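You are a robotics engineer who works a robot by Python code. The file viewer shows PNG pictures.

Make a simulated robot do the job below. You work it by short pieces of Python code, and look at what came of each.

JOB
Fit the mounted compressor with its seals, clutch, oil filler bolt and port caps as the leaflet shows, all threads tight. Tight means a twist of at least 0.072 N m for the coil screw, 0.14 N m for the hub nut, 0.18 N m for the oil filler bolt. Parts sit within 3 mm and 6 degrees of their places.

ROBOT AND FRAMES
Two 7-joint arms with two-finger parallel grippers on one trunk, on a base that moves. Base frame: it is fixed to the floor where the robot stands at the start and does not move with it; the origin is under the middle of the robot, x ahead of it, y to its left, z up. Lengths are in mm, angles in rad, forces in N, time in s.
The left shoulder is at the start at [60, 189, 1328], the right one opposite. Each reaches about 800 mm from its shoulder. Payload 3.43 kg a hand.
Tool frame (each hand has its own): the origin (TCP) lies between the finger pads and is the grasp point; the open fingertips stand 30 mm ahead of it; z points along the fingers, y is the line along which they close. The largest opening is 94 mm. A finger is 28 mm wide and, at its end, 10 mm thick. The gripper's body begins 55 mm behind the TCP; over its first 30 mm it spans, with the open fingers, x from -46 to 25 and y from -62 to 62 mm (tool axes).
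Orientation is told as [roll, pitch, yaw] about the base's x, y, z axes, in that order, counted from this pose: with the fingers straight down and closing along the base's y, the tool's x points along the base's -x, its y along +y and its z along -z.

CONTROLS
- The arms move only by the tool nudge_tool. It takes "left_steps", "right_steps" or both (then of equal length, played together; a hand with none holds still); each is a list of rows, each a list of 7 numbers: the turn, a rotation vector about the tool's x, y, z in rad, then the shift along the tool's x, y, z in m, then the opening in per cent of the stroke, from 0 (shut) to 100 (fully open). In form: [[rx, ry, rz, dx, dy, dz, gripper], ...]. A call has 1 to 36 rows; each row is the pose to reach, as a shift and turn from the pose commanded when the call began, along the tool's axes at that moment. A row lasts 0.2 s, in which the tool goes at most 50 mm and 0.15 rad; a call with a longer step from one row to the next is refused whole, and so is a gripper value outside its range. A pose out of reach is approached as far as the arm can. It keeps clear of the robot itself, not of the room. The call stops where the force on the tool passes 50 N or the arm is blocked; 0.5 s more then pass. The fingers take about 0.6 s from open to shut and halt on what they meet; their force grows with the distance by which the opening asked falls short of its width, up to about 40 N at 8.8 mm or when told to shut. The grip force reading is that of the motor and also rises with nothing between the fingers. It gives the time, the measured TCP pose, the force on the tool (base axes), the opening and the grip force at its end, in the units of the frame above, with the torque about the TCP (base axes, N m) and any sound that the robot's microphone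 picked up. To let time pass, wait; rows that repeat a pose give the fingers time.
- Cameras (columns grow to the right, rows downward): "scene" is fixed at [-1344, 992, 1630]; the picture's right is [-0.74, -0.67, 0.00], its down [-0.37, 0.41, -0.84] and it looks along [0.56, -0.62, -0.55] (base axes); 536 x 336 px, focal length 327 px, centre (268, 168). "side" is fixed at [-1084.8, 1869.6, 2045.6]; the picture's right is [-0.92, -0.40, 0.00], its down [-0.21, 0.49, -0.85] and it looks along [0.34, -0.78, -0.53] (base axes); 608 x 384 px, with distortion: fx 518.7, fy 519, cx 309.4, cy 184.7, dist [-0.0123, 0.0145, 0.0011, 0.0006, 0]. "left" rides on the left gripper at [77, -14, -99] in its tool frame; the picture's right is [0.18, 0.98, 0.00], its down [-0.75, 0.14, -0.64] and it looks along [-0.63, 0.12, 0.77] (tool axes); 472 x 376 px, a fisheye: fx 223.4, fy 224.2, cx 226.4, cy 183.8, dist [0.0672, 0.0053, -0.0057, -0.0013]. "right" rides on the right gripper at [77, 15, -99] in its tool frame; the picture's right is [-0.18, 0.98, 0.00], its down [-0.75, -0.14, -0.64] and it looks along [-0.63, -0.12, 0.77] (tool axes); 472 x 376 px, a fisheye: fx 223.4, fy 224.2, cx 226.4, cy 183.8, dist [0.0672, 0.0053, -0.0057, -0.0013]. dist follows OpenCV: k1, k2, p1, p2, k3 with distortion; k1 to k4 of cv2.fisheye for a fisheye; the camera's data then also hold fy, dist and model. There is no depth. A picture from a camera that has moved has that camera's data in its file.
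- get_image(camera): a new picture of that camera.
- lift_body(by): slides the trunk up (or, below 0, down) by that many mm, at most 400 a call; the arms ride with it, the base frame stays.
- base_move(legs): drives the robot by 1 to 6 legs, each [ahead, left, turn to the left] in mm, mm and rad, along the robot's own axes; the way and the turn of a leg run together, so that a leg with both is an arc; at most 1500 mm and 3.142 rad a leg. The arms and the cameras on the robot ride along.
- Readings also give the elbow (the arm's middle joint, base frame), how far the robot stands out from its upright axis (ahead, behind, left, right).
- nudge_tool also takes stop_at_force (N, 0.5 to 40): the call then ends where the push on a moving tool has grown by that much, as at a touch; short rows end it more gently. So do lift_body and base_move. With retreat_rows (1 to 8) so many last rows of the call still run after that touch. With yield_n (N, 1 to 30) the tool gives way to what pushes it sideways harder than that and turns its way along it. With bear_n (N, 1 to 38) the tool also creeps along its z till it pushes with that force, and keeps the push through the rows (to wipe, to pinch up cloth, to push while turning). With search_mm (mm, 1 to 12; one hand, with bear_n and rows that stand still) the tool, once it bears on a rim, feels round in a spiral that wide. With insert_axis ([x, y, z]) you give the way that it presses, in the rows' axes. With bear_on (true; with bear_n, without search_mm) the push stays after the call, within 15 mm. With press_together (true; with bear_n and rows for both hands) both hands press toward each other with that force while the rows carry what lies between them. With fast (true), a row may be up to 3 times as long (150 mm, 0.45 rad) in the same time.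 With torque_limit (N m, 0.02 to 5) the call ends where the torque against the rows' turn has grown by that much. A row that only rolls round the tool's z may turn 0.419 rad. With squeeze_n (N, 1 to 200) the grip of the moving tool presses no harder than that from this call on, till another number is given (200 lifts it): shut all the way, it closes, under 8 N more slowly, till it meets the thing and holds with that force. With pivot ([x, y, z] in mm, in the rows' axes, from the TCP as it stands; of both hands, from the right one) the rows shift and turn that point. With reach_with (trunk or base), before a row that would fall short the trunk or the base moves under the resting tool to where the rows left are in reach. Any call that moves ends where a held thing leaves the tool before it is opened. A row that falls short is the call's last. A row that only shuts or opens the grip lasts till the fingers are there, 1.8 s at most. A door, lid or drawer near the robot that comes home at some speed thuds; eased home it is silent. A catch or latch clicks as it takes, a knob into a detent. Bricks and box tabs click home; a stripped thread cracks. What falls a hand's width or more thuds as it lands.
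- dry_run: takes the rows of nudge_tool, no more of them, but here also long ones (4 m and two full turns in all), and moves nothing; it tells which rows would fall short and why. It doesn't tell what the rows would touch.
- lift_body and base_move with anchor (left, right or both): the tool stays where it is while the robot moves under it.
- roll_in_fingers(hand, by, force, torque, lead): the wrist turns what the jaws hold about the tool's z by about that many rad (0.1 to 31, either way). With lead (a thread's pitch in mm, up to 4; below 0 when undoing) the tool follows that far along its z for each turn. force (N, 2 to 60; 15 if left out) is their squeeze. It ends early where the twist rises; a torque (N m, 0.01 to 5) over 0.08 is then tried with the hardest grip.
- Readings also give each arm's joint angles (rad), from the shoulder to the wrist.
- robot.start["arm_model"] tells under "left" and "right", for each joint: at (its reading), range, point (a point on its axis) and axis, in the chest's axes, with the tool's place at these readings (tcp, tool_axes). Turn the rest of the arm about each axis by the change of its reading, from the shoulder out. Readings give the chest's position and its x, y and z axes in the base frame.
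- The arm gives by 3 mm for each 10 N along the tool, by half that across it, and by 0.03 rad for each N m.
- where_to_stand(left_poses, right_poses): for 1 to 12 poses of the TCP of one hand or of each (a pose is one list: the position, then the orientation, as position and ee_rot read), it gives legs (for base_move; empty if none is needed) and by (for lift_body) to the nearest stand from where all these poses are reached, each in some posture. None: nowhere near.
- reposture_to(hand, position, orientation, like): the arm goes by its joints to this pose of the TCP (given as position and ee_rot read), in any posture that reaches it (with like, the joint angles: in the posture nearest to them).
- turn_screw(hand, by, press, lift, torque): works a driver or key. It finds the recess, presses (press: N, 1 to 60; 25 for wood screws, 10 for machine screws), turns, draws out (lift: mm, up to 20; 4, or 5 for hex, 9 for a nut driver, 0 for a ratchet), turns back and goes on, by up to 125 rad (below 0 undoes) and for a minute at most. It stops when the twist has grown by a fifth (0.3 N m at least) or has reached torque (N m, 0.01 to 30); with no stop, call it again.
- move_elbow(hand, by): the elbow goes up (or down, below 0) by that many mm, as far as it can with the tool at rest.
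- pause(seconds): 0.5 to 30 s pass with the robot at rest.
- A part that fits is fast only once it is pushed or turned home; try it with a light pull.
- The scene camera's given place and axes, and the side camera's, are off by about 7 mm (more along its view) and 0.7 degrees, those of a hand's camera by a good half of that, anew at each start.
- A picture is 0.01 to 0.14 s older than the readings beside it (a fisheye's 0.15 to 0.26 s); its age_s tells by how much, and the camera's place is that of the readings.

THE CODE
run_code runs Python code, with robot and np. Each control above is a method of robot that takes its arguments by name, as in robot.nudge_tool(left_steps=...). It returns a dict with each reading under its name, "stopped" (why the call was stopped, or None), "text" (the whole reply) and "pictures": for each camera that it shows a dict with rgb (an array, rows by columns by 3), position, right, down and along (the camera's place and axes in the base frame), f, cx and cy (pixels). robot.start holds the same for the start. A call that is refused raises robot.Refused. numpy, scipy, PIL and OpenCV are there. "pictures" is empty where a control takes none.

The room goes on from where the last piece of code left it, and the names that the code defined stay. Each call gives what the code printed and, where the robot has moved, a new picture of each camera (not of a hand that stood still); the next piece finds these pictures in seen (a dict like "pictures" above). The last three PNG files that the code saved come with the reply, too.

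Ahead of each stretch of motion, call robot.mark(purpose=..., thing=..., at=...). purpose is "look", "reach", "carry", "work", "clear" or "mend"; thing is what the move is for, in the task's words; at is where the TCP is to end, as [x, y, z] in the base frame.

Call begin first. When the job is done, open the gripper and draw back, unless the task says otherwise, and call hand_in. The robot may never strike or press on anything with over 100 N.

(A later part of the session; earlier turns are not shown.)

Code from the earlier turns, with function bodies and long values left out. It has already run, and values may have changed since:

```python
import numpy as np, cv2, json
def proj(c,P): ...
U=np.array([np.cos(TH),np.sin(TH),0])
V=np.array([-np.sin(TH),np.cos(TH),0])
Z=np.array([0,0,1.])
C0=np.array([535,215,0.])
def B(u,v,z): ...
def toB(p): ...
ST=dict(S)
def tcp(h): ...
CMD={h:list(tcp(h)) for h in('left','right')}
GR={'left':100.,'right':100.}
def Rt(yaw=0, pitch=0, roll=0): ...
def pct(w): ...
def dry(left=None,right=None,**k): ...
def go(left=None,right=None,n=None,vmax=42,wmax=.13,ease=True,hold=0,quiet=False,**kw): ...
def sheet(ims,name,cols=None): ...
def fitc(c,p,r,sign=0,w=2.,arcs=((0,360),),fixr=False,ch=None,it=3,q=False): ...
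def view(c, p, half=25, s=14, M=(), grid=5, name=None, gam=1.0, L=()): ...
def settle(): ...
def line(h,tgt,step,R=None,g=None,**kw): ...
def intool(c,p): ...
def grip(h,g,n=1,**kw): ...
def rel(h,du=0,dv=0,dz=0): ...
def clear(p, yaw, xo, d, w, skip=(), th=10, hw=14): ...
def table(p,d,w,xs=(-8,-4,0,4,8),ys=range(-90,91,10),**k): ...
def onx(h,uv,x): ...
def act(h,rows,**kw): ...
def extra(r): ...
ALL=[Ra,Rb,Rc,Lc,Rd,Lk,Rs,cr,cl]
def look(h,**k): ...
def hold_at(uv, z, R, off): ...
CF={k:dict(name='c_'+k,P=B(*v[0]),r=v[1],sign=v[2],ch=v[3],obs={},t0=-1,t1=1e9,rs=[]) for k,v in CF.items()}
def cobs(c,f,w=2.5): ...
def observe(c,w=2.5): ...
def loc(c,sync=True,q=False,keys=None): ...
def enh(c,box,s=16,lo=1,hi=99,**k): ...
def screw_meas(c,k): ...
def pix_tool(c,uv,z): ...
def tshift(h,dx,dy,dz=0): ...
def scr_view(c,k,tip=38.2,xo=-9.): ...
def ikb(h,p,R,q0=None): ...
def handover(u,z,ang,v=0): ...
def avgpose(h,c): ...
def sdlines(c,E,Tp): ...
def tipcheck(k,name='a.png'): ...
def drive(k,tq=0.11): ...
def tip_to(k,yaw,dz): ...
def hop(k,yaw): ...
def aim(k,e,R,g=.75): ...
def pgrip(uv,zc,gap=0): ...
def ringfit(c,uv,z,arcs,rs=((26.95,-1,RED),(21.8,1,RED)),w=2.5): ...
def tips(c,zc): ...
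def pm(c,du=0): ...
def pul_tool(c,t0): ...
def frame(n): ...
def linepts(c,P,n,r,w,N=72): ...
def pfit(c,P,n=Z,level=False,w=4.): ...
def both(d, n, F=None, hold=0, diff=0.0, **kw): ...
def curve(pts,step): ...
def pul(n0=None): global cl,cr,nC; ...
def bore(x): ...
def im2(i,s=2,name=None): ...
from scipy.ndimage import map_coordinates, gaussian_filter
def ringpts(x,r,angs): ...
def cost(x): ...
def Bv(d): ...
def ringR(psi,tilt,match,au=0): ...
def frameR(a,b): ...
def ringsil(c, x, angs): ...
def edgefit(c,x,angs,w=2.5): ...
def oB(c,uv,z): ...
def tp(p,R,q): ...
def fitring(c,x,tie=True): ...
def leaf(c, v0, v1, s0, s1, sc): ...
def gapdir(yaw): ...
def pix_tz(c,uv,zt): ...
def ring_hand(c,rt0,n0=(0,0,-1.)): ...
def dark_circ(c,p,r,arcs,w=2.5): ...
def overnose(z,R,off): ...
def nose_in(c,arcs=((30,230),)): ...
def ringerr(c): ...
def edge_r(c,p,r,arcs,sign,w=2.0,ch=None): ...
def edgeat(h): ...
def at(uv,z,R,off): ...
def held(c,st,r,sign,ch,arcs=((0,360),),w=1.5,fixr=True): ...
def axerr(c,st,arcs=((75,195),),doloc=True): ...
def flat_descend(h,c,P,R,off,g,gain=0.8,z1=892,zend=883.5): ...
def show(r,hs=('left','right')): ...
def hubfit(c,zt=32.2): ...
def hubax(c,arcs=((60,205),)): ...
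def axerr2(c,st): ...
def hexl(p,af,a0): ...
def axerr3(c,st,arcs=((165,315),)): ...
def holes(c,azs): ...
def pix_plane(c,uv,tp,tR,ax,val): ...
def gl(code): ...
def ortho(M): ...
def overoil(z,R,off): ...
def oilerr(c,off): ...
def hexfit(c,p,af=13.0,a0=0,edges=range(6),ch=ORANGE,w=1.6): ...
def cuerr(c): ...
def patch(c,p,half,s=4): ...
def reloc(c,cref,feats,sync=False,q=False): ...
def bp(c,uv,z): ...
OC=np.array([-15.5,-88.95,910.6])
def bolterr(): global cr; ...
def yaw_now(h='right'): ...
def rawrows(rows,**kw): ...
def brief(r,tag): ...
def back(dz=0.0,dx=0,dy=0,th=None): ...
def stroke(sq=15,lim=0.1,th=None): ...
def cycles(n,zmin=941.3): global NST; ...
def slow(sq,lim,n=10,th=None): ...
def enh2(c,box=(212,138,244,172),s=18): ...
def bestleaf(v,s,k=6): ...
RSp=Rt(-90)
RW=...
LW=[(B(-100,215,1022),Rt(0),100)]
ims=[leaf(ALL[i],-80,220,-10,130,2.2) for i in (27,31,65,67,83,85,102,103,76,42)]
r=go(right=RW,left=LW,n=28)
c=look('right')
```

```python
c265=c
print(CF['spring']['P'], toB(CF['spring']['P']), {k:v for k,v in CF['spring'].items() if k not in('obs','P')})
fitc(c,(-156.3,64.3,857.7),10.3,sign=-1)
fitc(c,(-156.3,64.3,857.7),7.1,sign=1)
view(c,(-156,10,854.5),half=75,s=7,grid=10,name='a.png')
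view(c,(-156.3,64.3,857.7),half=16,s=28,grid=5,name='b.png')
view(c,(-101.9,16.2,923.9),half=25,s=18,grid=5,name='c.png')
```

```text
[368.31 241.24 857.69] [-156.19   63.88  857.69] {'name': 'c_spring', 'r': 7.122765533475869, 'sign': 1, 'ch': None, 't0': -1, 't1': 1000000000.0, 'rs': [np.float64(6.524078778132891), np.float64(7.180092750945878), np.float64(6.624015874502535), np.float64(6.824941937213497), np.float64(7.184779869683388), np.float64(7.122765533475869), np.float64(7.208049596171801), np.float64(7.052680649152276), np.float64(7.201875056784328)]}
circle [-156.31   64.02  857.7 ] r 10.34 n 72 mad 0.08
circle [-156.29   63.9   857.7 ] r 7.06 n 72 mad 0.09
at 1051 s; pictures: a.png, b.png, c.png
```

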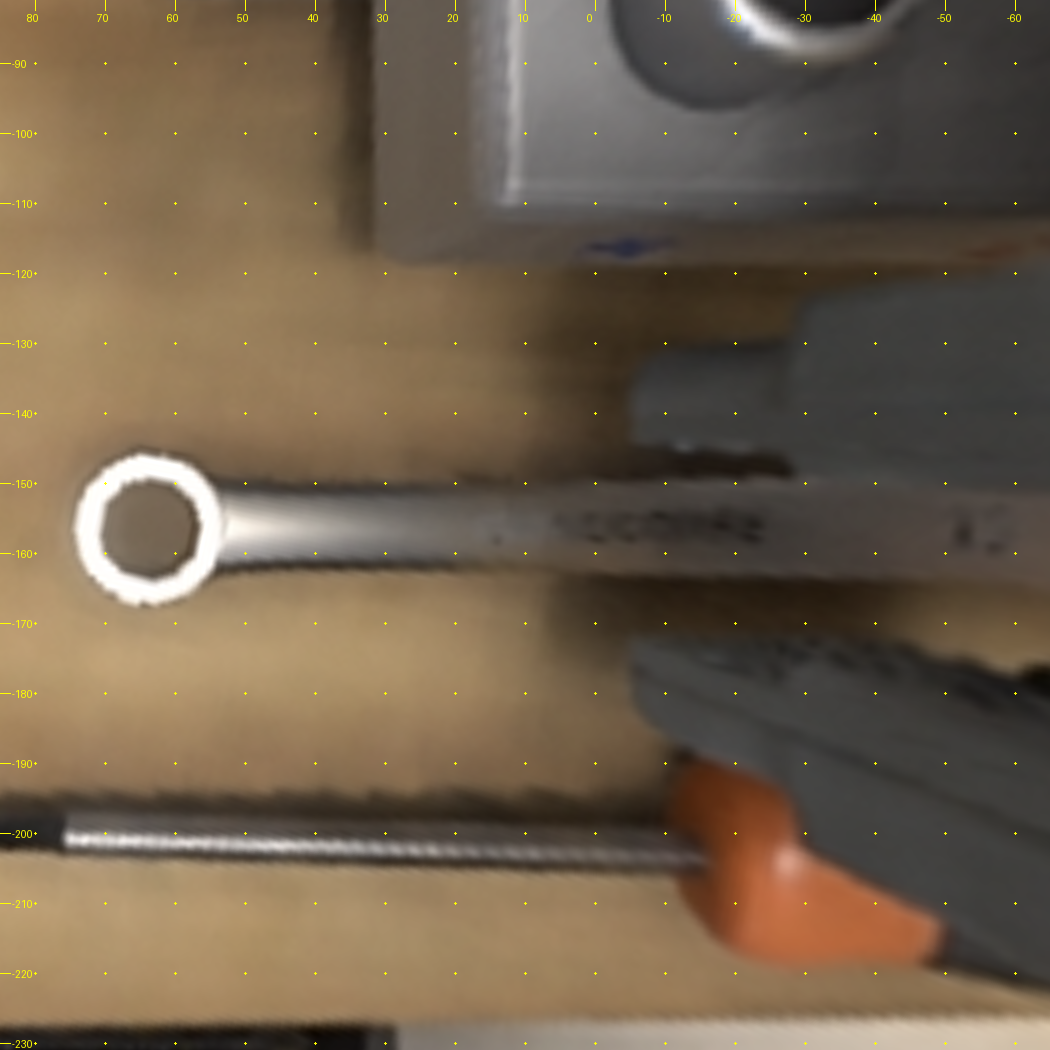

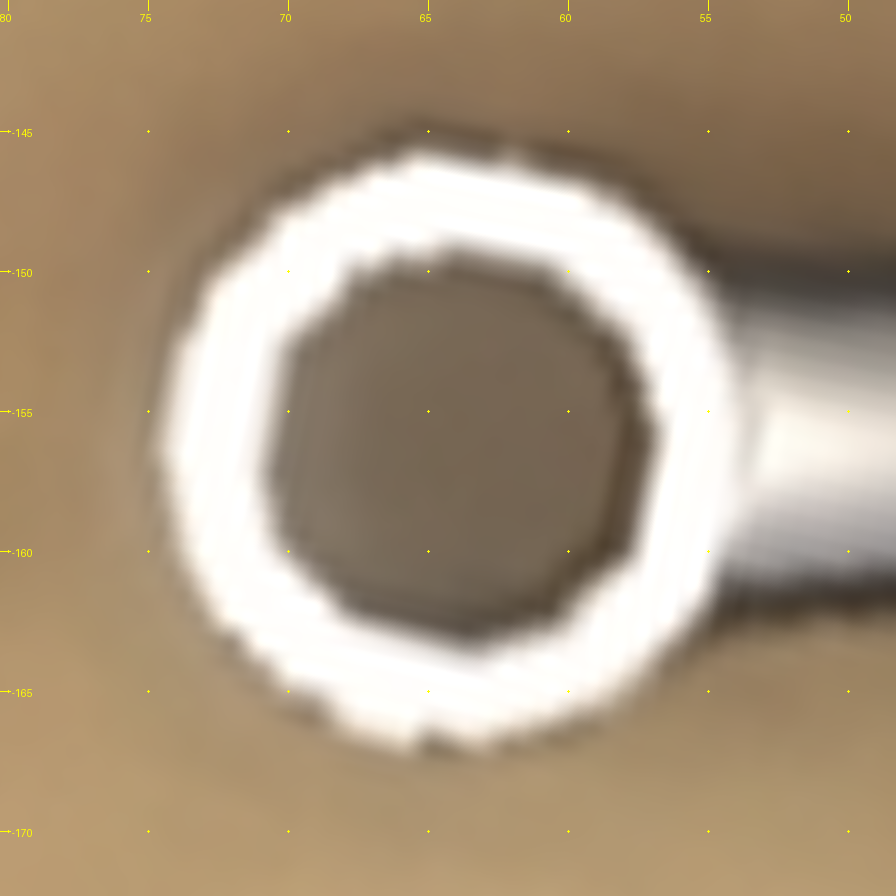

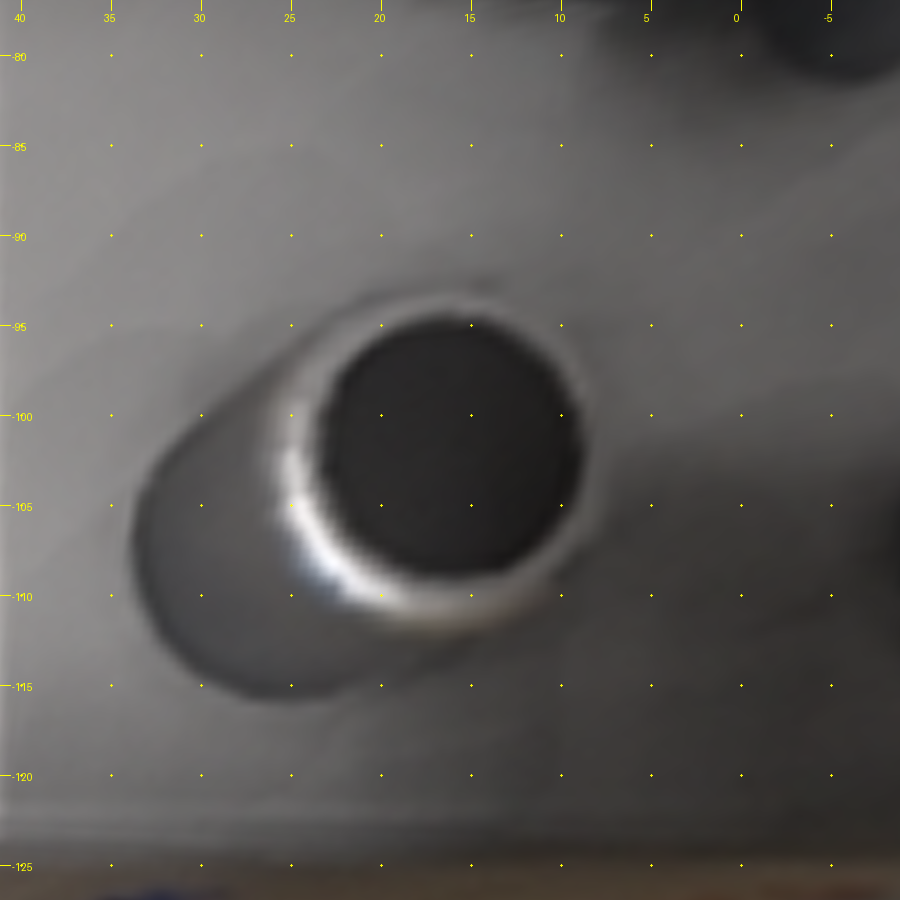

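```python
SPC=CF.pop('spring')
robot.mark(purpose='reach',thing='spanner',at=list(map(float,B(-156.3,-7,879.5))))
go(right=[(B(-156.2,-6.5,885),RSp,pct(22))],n=4,quiet=True)
r=line('right',B(-156.2,-6.5,876.5),1.0,stop_at_force=2.5)
settle(); c=look('right'); loc(c,sync=False)
fitc(c,(-156.3,64.3,857.7),10.3,sign=-1); fitc(c,(-156.3,64.3,857.7),7.1,sign=1)
im2(-1,2,'a.png'); print(ST['right_ft_force'])
```

```text
t 1054.3 stopped: stopped in row 6 (right hand): the force on the tool changed by as much as was asked; the commanded pose now lies on the row's line, as far along as the tool got
right B [-157.63   -7.85  879.5 ] rpy [0.002, -0.003, -1.336] F [-0.4, -0.3, -0.8] T [0.01, -0.04, 0.0] w 21.5 gf 0.1
R266 tcp [-157.86   -7.32  879.12] tilt [  0.19  -0.2  -89.9 ] vs cmd [-0.23  0.53 -0.38]
loc ['portL', 'psL'] d [ 0.46 -0.8   1.13] px 0.12 tcp [-157.4    -8.12  880.24]
circle [-156.55   63.94  857.7 ] r 10.28 n 72 mad 0.07
circle [-156.54   63.92  857.7 ] r 7.16 n 72 mad 0.09
[1.5, 0.8, -0.1]
at 1055 s; pictures: scene, right, side, a.png
```

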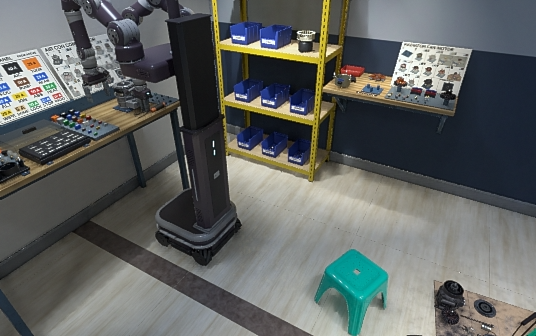

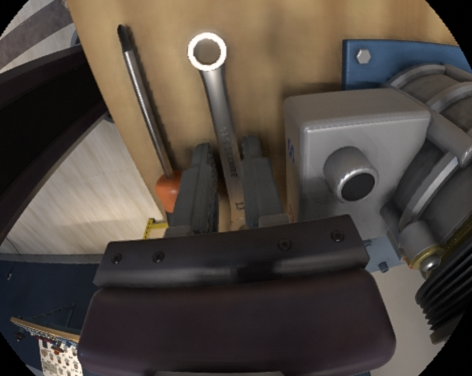

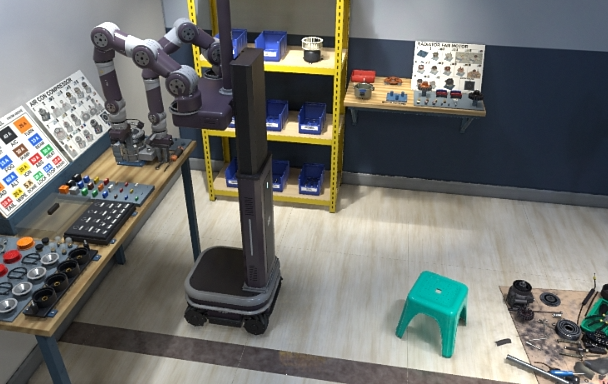

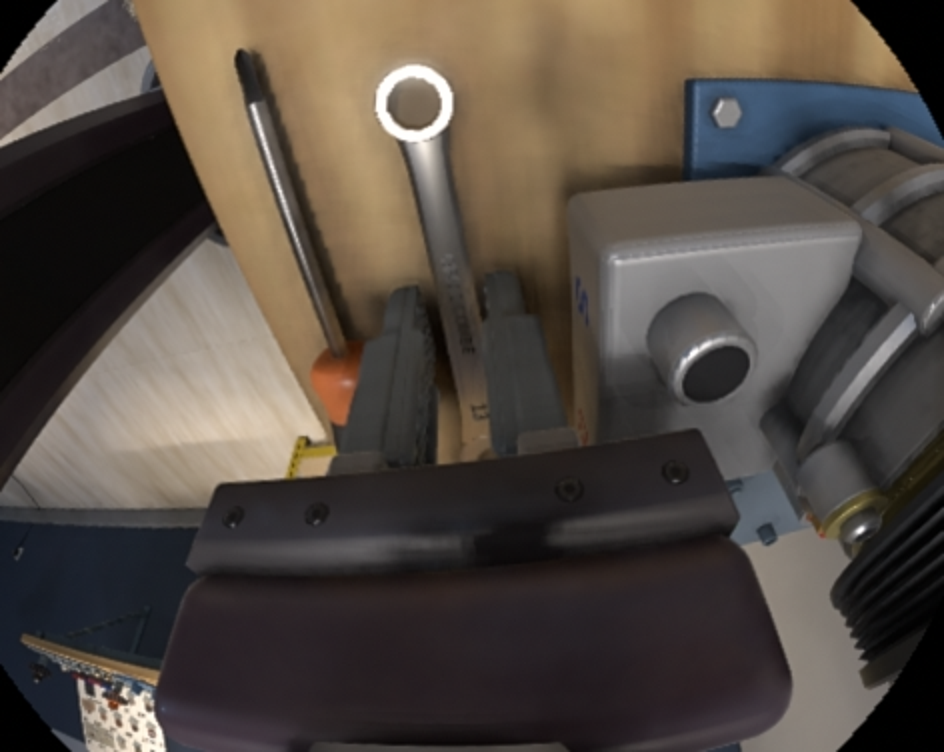

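```python
c266=c
robot.mark(purpose='reach',thing='spanner',at=list(map(float,B(-156.6,-8,880.2))))
Rc=tcp('right')[1]
d=Rc.T@(U*0.7+Z*0.3)/1000
r=rawrows([[0,0,0,*d,pct(16)],[0,0,0,*d,pct(12)],[0,0,0,*d,0],[0,0,0,*d,0]],squeeze_n=200); brief(r,'close')
settle(); c=look('right',sync=False); loc(c,sync=False)
f1=fitc(c,(-156.3,64.3,857.7),10.3,sign=-1); f2=fitc(c,(-156.3,64.3,857.7),7.1,sign=1)
print(intool(c,f1[0]),intool(c,f2[0]))
im2(-1,2,'a.png'); print(ST['right_ft_force'],ST['right_torque'],ST['right_grip_width'],ST['right_grip_force'])
```

```text
close t 1055.5 p [-157.9   -7.9  879.3] yaw -90.1 F [0.3, -0.8, -0.3] Tz 0.0 w 15.4 gf 0.0 stopped in row 2 (right hand): the force on the tool passed its limit at 65 N (the readings are from after the stop); the commanded pose is now the measured one 
R267 tcp [-156.98   -7.67  879.61] tilt [  0.03  -0.24 -90.13] vs cmd [0.96 0.21 0.31]
loc ['portL', 'psL'] d [-0.79 -0.46  0.23] px 0.09 tcp [-157.77   -8.12  879.84]
circle [-157.16   63.73  857.7 ] r 10.26 n 72 mad 0.07
circle [-157.18   63.65  857.7 ] r 7.17 n 72 mad 0.08
[71.95  0.48 21.83] [71.87  0.47 21.83]
[0.4, 0.5, -0.2] [0.02, 0.0, 0.01] 15.4 0.2
at 1056 s; hardest force stop 65 N; pictures: scene, right, side, a.png
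```

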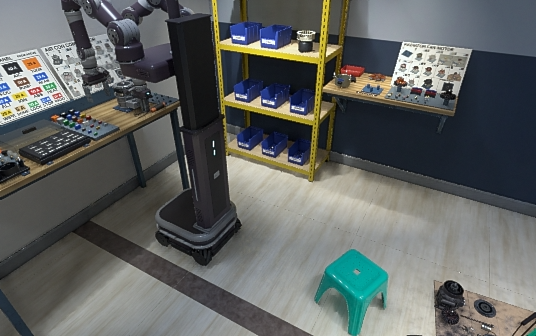

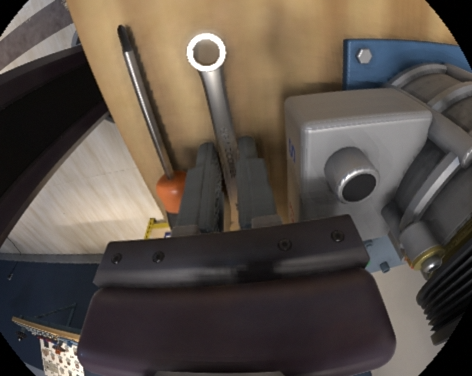

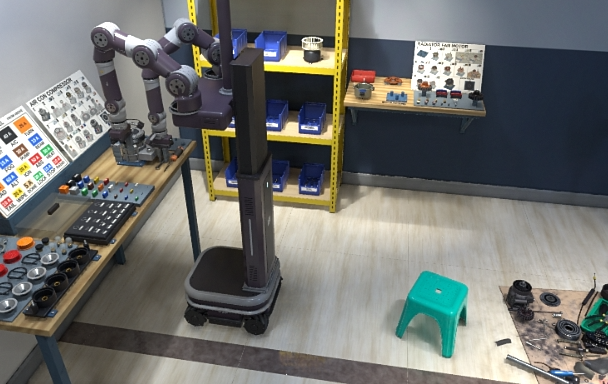

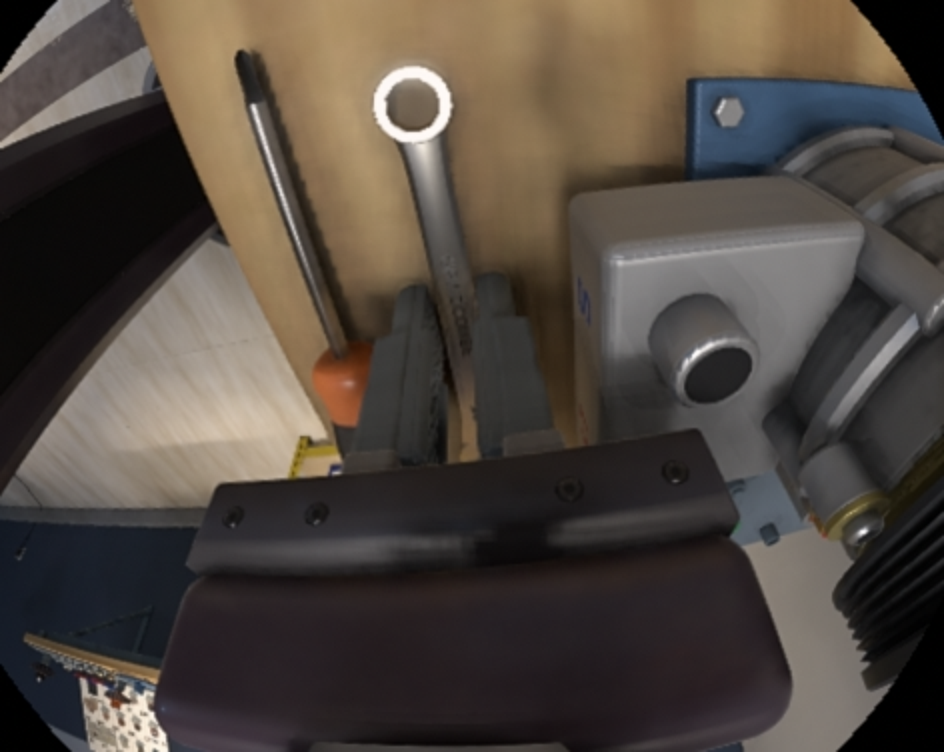

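```python
robot.mark(purpose='reach',thing='spanner',at=list(map(float,B(-157.1,-8,880.3))))
Rc=tcp('right')[1]
d=Rc.T@(U*0.8+Z*0.7)/1000
r=rawrows([[0,0,0,*d,pct(15.4)]]*2+[[0,0,0,*d,0]]*2,squeeze_n=24); brief(r,'close')
settle(); c=look('right',sync=False); loc(c,sync=False)
f1=fitc(c,(-157.1,63.7,857.7),10.3,sign=-1); f2=fitc(c,(-157.1,63.7,857.7),7.1,sign=1)
print(intool(c,f1[0]),intool(c,f2[0]))
im2(-1,2,'a.png'); print(ST['right_ft_force'],ST['right_torque'],ST['right_grip_width'],ST['right_grip_force'])
```

```text
close t 1057.5 p [-156.5   -8.5  881.6] yaw -90.1 F [0.1, -0.8, 2.8] Tz 0.0 w 12.7 gf 23.5  
R268 tcp [-157.01   -8.95  880.36] tilt [  0.11  -0.29 -90.04] vs cmd [-0.55 -0.41 -1.24]
loc ['portL', 'psL'] d [ 0.68 -0.57  0.95] px 0.12 tcp [-156.32   -9.52  881.3 ]
circle [-156.7    63.34  857.7 ] r 10.26 n 72 mad 0.08
circle [-156.79   63.26  857.7 ] r 7.13 n 72 mad 0.08
[72.97 -0.44 23.23] [72.9  -0.52 23.23]
[-1.3, -0.4, 2.4] [-0.05, 0.06, 0.03] 12.7 23.2
at 1058 s; pictures: scene, side, a.png
```

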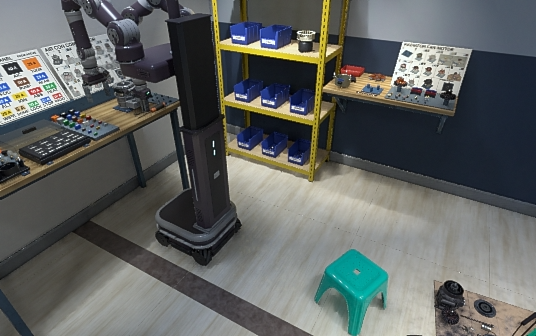

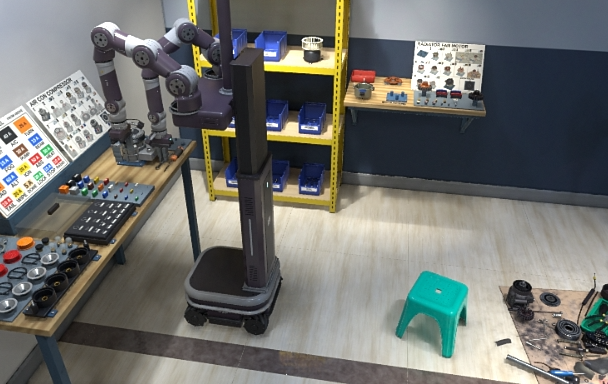

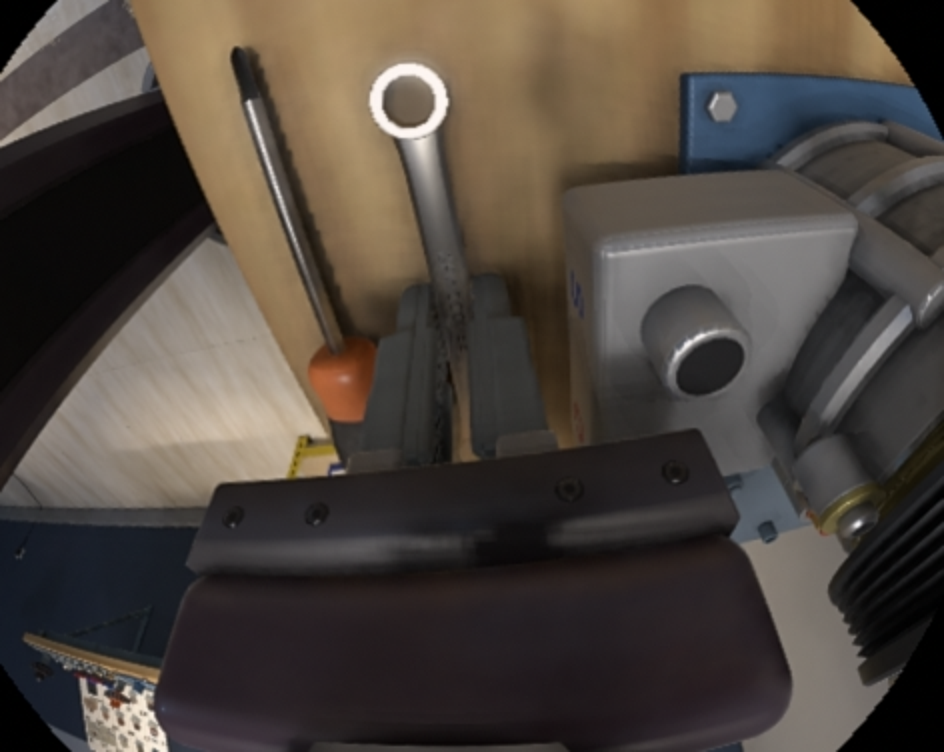

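```python
c268=c; SPH=toB(c['tp']).copy(); RING=np.array([72.9,-0.5,23.2])
print(SPH, ST['right_ft_force'])
p=CMD['right'][0]
tg=at(OC,955,RSp,RING[:2])
W=[(p+Z*14,RSp,0),(B(-155,-50,930),RSp,0),(B(-143,-130,958),RSp,0),(B(-90,-163,962),RSp,0),(tg+Z*3-U*22-V*2,RSp,0),(tg,RSp,0)]
dry(right=W,n=20)
robot.mark(purpose='carry',thing='spanner',at=list(map(float,tg)))
r=go(right=W,n=20)
settle(); c=look('right'); loc(c); im2(-1,2,'a.png'); print(ST['right_ft_force'],ST['right_torque'],ST['right_grip_width'])
pr=toB(c['tp']+c['tR']@RING)
view(c,pr,half=22,s=20,name='b.png',M=[(pr,10.3)])
```

```text
[-156.32   -9.52  881.3 ] [-1.3, -0.4, 2.4]
20 rows; every row is in reach
right meas-target [-1.35  1.82 -1.5 ]
t 1062.2 stopped: None
right B [ -16.35 -160.03  953.5 ] rpy [-0.004, 0.003, -1.34] F [1.0, 0.9, -0.2] T [-0.02, 0.0, 0.0] w 12.7 gf 23.4
R269 tcp [ -15.82 -162.22  953.09] tilt [ -0.19   0.27 -90.04] vs cmd [-0.82 -0.37 -1.91]
loc: too few ['psR']
[0.2, 0.4, -0.7] [0.02, -0.02, 0.02] 12.7
at 1063 s; pictures: scene, right, side, a.png, b.png
```

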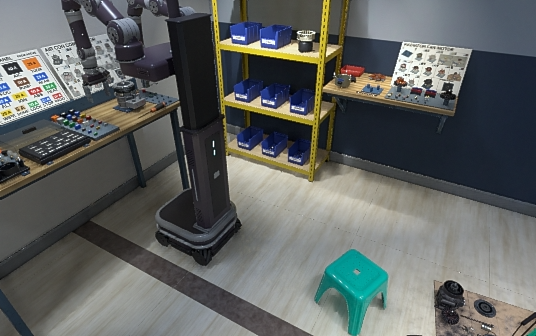

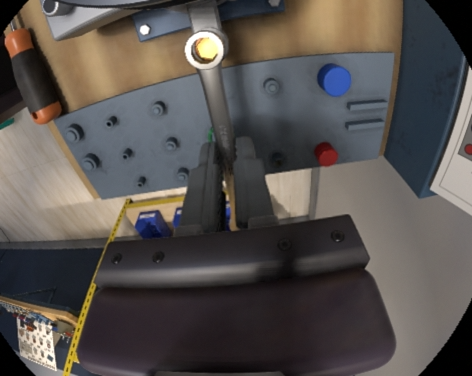

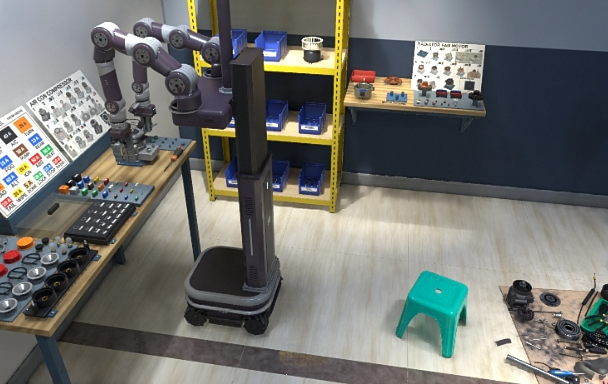

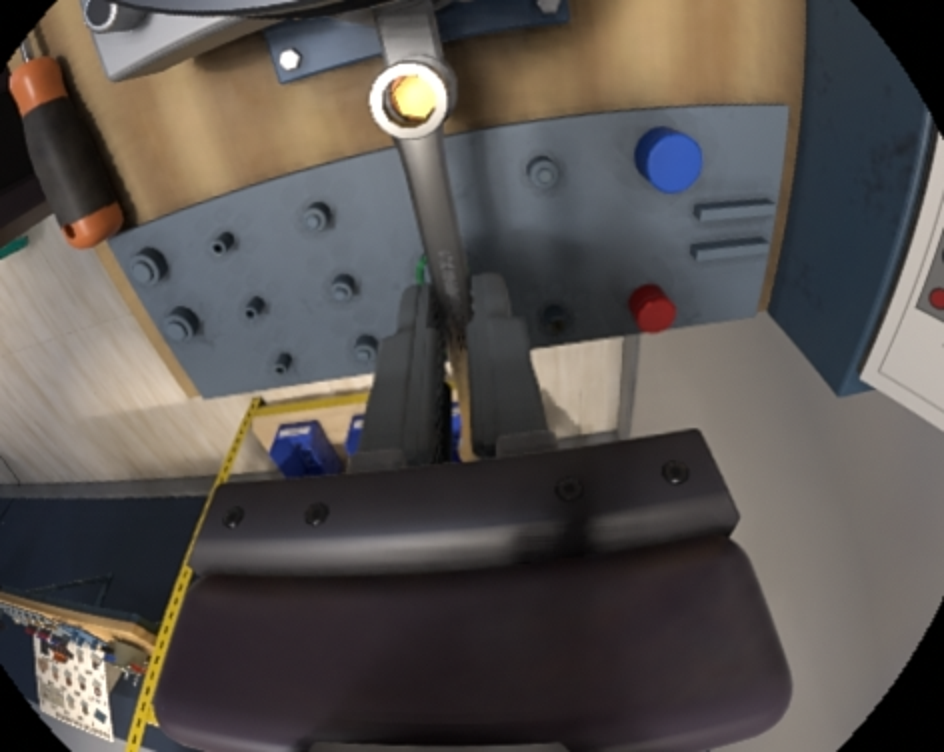

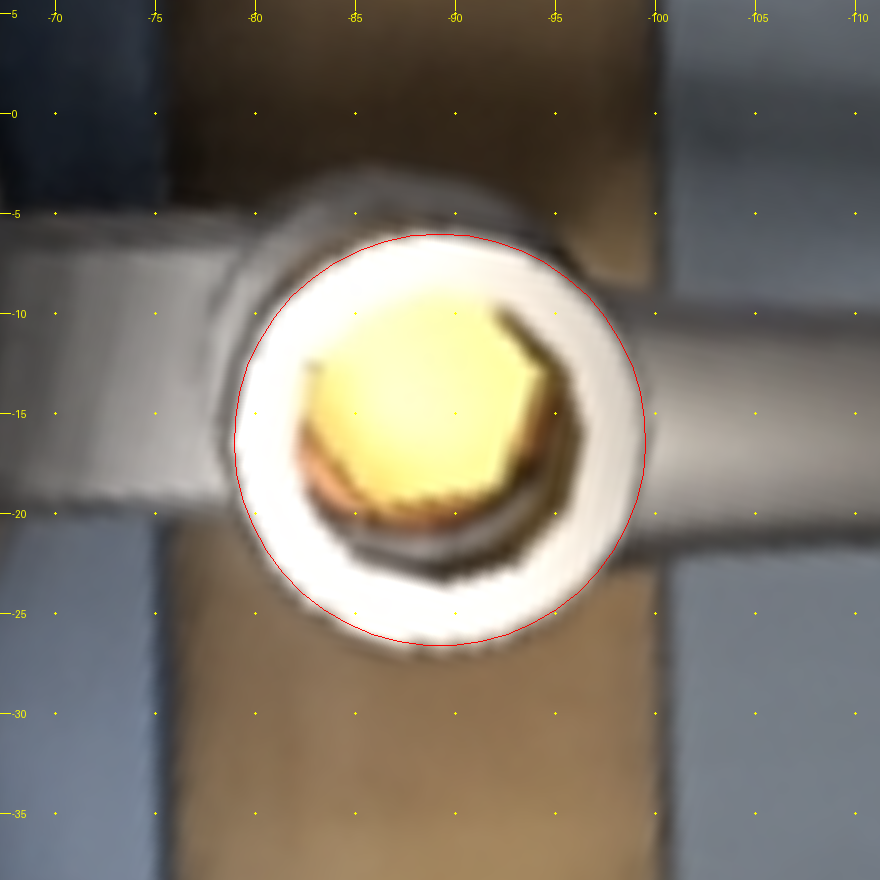

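```python
c269=c
f1=fitc(c,pr,10.3,sign=-1,arcs=((120,240),(-60,-20))); print(intool(c,f1[0]))
def prof(c,p,ang,rs,ch,tt=(0,)):
    g=c['rgb'].astype(float)@np.array(ch,float); n=np.array([np.cos(np.radians(ang)),np.sin(np.radians(ang))]); t=np.array([-n[1],n[0]]); out=[]
    for t_ in tt:
        Q=np.array(p[:2])+rs[:,None]*n+t_*t
        P=C0*np.array([1,1,0])+Q[:,:1]*U+Q[:,1:2]*V+p[2]*Z
        uv=np.array(proj(c,P)); v=map_coordinates(g,[uv[:,1],uv[:,0]],order=3)
        out.append(rs[np.gradient(v).argmin()])
    return np.array(out)
hp=np.array([-15.5,-88.95,916.6]); rs=np.arange(4.5,8.5,0.05); tt=np.linspace(-2.6,2.6,9)
for a0 in (9,):
    for an in (a0+120,a0+180,a0+240,a0+300):
        e=prof(c,hp,an,rs,(0,1,0),tt); k=np.polyfit(tt,e,1); print(an,np.round(e,2),'dist %.2f'%k[1],'ang %.1f'%(an-np.degrees(np.arctan(k[0]))))
view(c,hp,half=14,s=32,name='a.png',gam=2.0,L=hexl(hp,13,39))
view(c,(-15.5,-88.95,910.7),half=18,s=24,name='b.png',gam=.7,M=[((-15.5,-88.95,910.7),12)])
fitc(c,(-15.5,-88.95,910.7),12,sign=-1,arcs=((-20,50),),fixr=True)
```

```text
circle [-16.29 -89.04 930.23] r 10.29 n 32 mad 0.08
[73.07 -0.45 23.2 ]
129 [5.15 5.35 5.4  5.45 5.45 5.35 5.45 5.55 5.4 ] dist 5.39 ang 126.7
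189 [5.75 5.55 5.65 5.75 5.65 5.75 5.65 5.75 5.9 ] dist 5.71 ang 187.2
249 [6.4  6.25 6.15 6.   6.3  6.25 6.15 6.05 6.  ] dist 6.17 ang 251.9
309 [6.35 6.35 6.35 6.3  6.2  6.15 6.2  7.95 7.55] dist 6.60 ang 295.8
circle [-15.39 -89.48 910.7 ] r 12.00 n 14 mad 0.10
at 1063 s; pictures: a.png, b.png
```

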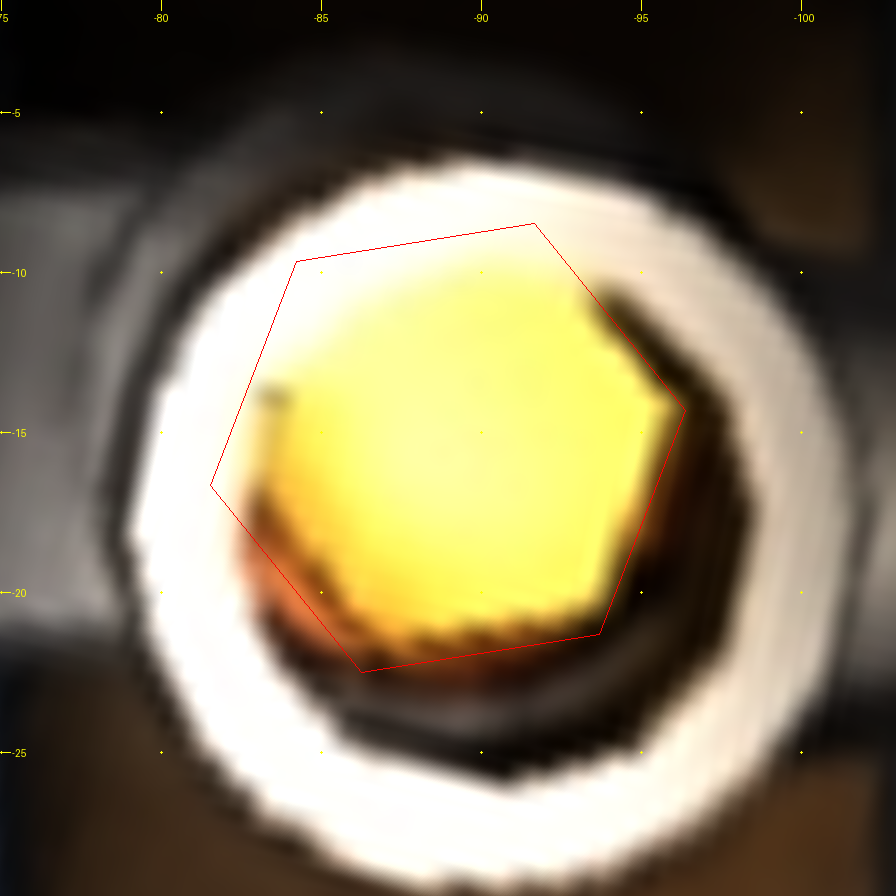

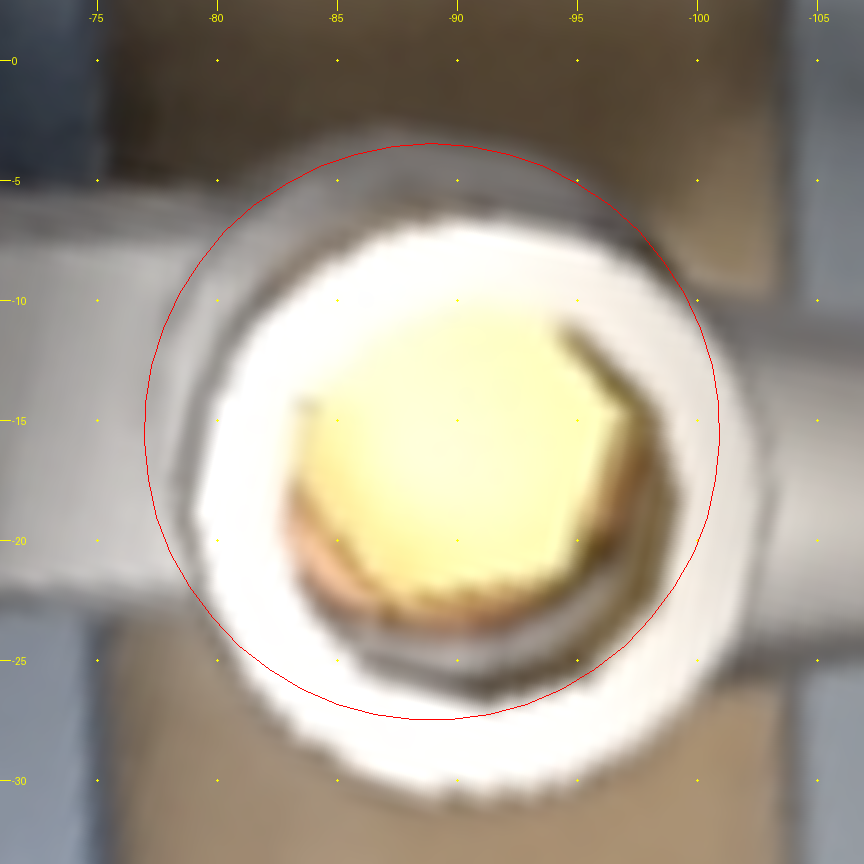

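```python
RING=np.array([73.07,-0.45,23.2]); BC=np.array([-15.35,-89.4])
R1=Rt(-81.3)
tg=at(BC,949.3,R1,RING[:2])
robot.mark(purpose='carry',thing='spanner',at=list(map(float,tg)))
r=go(right=[(tg,R1,0)],n=5)
settle(); c=look('right',sync=False)
pr=toB(c['tp']+c['tR']@RING); print('ring',pr)
f1=fitc(c,pr,10.3,sign=-1,arcs=((120,240),(-60,-20))); print(intool(c,f1[0]))
for an in (129,189,249,309):
    e=prof(c,hp,an,rs,(0,1,0),tt); k=np.polyfit(tt,e,1); print(an,np.round(e,2),'dist %.2f'%k[1],'ang %.1f'%(an-np.degrees(np.arctan(k[0]))))
view(c,hp,half=16,s=28,name='a.png',gam=1.5,L=hexl(hp,11.8,39))
print(ST['right_ft_force'],ST['right_torque'])
```

```text
right meas-target [0.3  1.79 1.  ]
t 1064.3 stopped: None
right B [  -3.55 -159.77  950.3 ] rpy [0.001, 0.001, -1.181] F [0.6, -0.4, -0.3] T [0.03, 0.01, -0.01] w 12.7 gf 22.9
R270 tcp [  -4.62 -159.81  950.12] tilt [ -0.05   0.07 -81.11] vs cmd [-0.77  1.76  0.82]
ring [-16.38 -87.66 927.01]
circle [-16.32 -87.66 927.01] r 10.29 n 32 mad 0.04
[73.06 -0.39 23.2 ]
129 [6.35 6.45 6.4  6.4  6.4  6.5  6.55 6.5  6.45] dist 6.44 ang 127.6
189 [6.95 7.05 6.95 7.05 7.25 7.25 7.15 7.25 7.25] dist 7.13 ang 185.5
249 [6.55 6.55 6.65 6.6  6.45 6.25 6.15 6.05 5.7 ] dist 6.33 ang 258.1
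309 [5.45 5.55 5.6  5.55 5.5  5.45 5.35 5.25 8.45] dist 5.79 ang 293.9
[0.3, -0.3, -0.1] [0.0, 0.0, 0.0]
at 1065 s; pictures: scene, right, side, a.png
```

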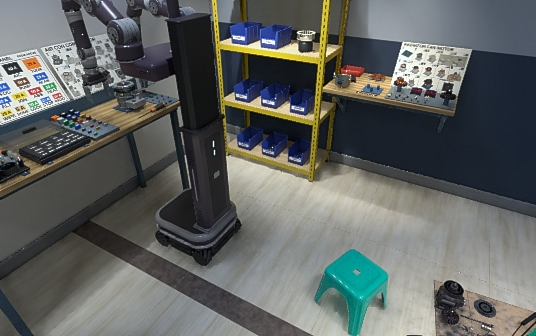

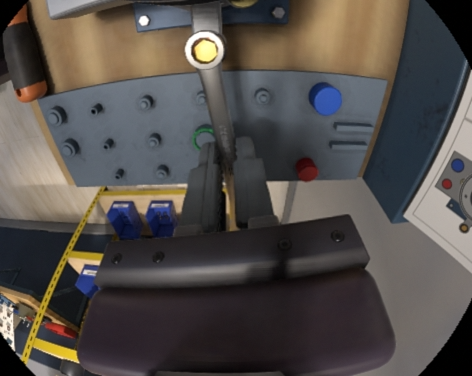

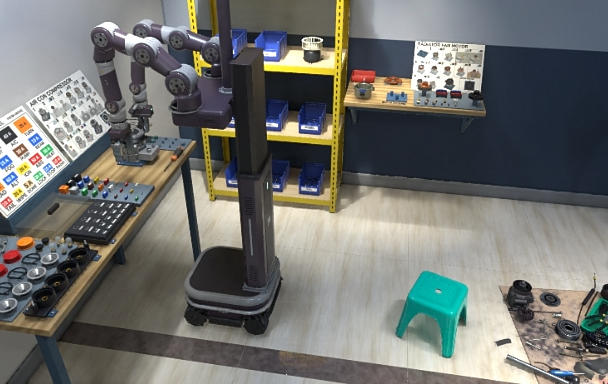

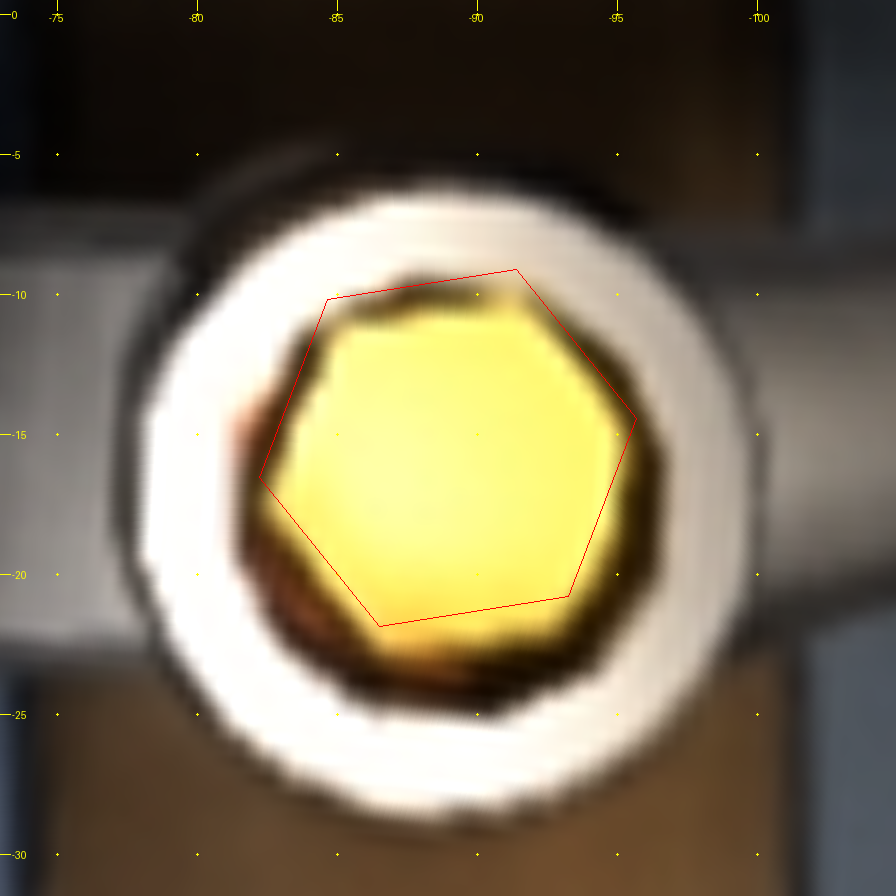

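```python
def hexc(c,p,a0=9,ap=5.95,ks=range(6)):
    p=np.array(p,float)
    for it in range(2):
        A=[];b=[]
        for k in ks:
            an=a0+60*k; e=prof(c,p,an,np.arange(ap-1.3,ap+1.0,.05),(0,1,0),np.linspace(-2,2,7))
            A.append([np.cos(np.radians(an)),np.sin(np.radians(an)),1]); b.append(np.median(e))
        A=np.array(A);b=np.array(b); x=np.linalg.lstsq(A,b,rcond=None)[0]; p[:2]+=x[:2]
    print('hexc',np.round(p,2),'ap %.2f'%x[2],np.round(A@x-b,2)); return p
hc=hexc(c,(-16.6,-89.1,916.6))
def ringoff(c):
    pr=toB(c['tp']+c['tR']@RING); f=fitc(c,pr,10.3,sign=-1,arcs=((120,240),(-60,-20)),q=True)[0]; return f
rc_=ringoff(c); e=hc[:2]-rc_[:2]; print(e)
CMD['right'][0]=c['tp'].copy()
tg=CMD['right'][0]+Bv((*(0.7*e),-1.8))
robot.mark(purpose='carry',thing='spanner',at=list(map(float,tg)))
r=go(right=[(tg,None,0)],n=2,stop_at_force=2.5)
settle(); c=look('right')
hc=hexc(c,(-16.0,-89.1,916.6)); rc_=ringoff(c); print(rc_, hc[:2]-rc_[:2])
view(c,hc,half=16,s=28,name='a.png',gam=1.5,L=hexl(hc,11.8,39))
print(ST['right_ft_force'],ST['right_torque'])
```

```text
hexc [-16.64 -89.16 916.6 ] ap 5.99 [ 0.08 -0.07  0.05 -0.04  0.05 -0.07]
[-0.32 -1.5 ]
t 1066.0 stopped: stopped in row 2 (right hand): the force on the tool changed by as much as was asked; the commanded pose now lies on the row's line, as far along as the tool got
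right B [  -2.84 -161.99  949.7 ] rpy [0.0, 0.001, -1.183] F [1.4, 0.3, 0.5] T [0.06, 0.01, 0.0] w 12.7 gf 23.9
R271 tcp [  -2.56 -160.84  948.87] tilt [  0.07   0.23 -80.99] vs cmd [ 0.29  1.15 -0.83]
hexc [-15.36 -88.69 916.6 ] ap 5.95 [-0.09  0.02  0.11 -0.16  0.08  0.04]
[-14.41 -88.73 925.97] [-0.95  0.03]
[0.9, -0.4, -1.6] [0.04, 0.04, -0.01]
at 1067 s; pictures: scene, side, a.png
```

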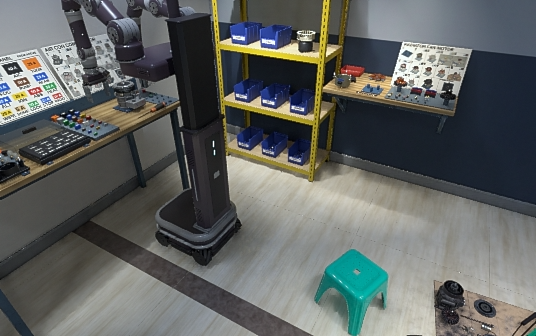

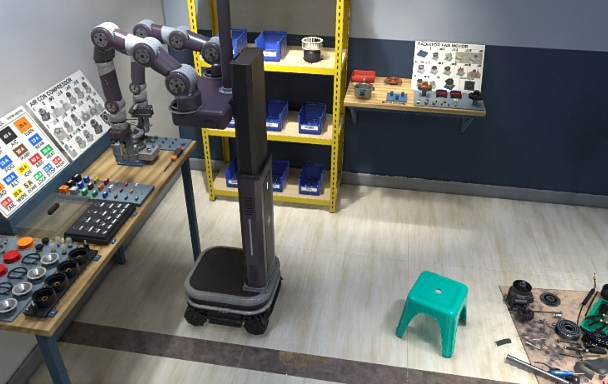

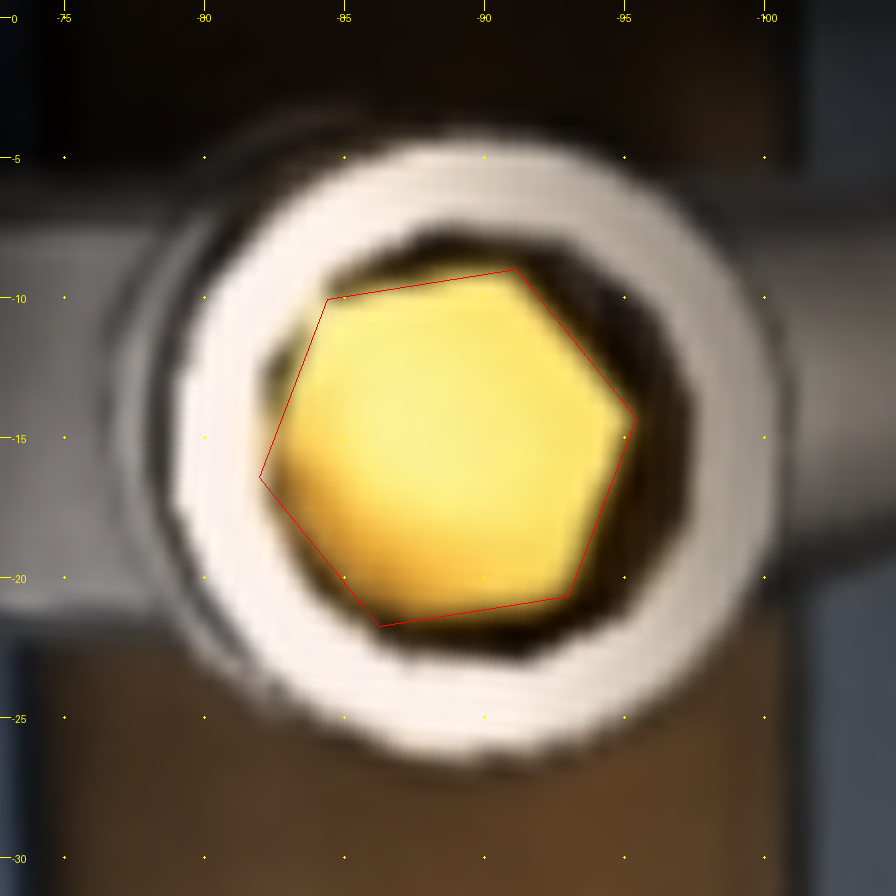

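```python
p=CMD['right'][0]
t1=p+Bv((-0.85,0,0))
robot.mark(purpose='carry',thing='spanner',at=list(map(float,t1-Z*5.5)))
go(right=[(t1,None,0)],n=2,quiet=True)
r=line('right',t1-Z*5.5,0.6,stop_at_force=2.5)
r=settle(); c=look('right')
hc=hexc(c,(-15.5,-89.,916.6)); rc_=ringoff(c); print(rc_, hc[:2]-rc_[:2])
f=fitc(c,rc_,10.3,sign=-1,arcs=((0,60),(120,240),(-60,0))); print(intool(c,f[0]))
view(c,hc,half=16,s=28,name='a.png',gam=1.5,L=hexl(hc,11.8,39))
print(ST['right_ft_force'],ST['right_torque'])
```

```text
t 1068.2 stopped: stopped in row 4 (right hand): the force on the tool changed by as much as was asked; the commanded pose now lies on the row's line, as far along as the tool got
right B [  -4.09 -161.18  948.4 ] rpy [0.0, 0.001, -1.183] F [0.4, 0.9, -0.5] T [0.04, 0.03, 0.02] w 12.7 gf 23.9
R272 tcp [  -4.23 -161.08  948.79] tilt [  0.11   0.21 -81.03] vs cmd [-0.14  0.1   0.39]
hexc [-16.36 -88.67 916.6 ] ap 5.57 [-0.42  0.5  -0.2  -0.17  0.25  0.05]
[-16.08 -89.08 925.86] [-0.28  0.41]
circle [-16.08 -89.08 925.86] r 10.29 n 48 mad 0.06
[72.88 -0.51 23.2 ]
[-0.8, 1.3, -0.3] [0.01, 0.0, -0.01]
at 1069 s; pictures: scene, side, a.png
```

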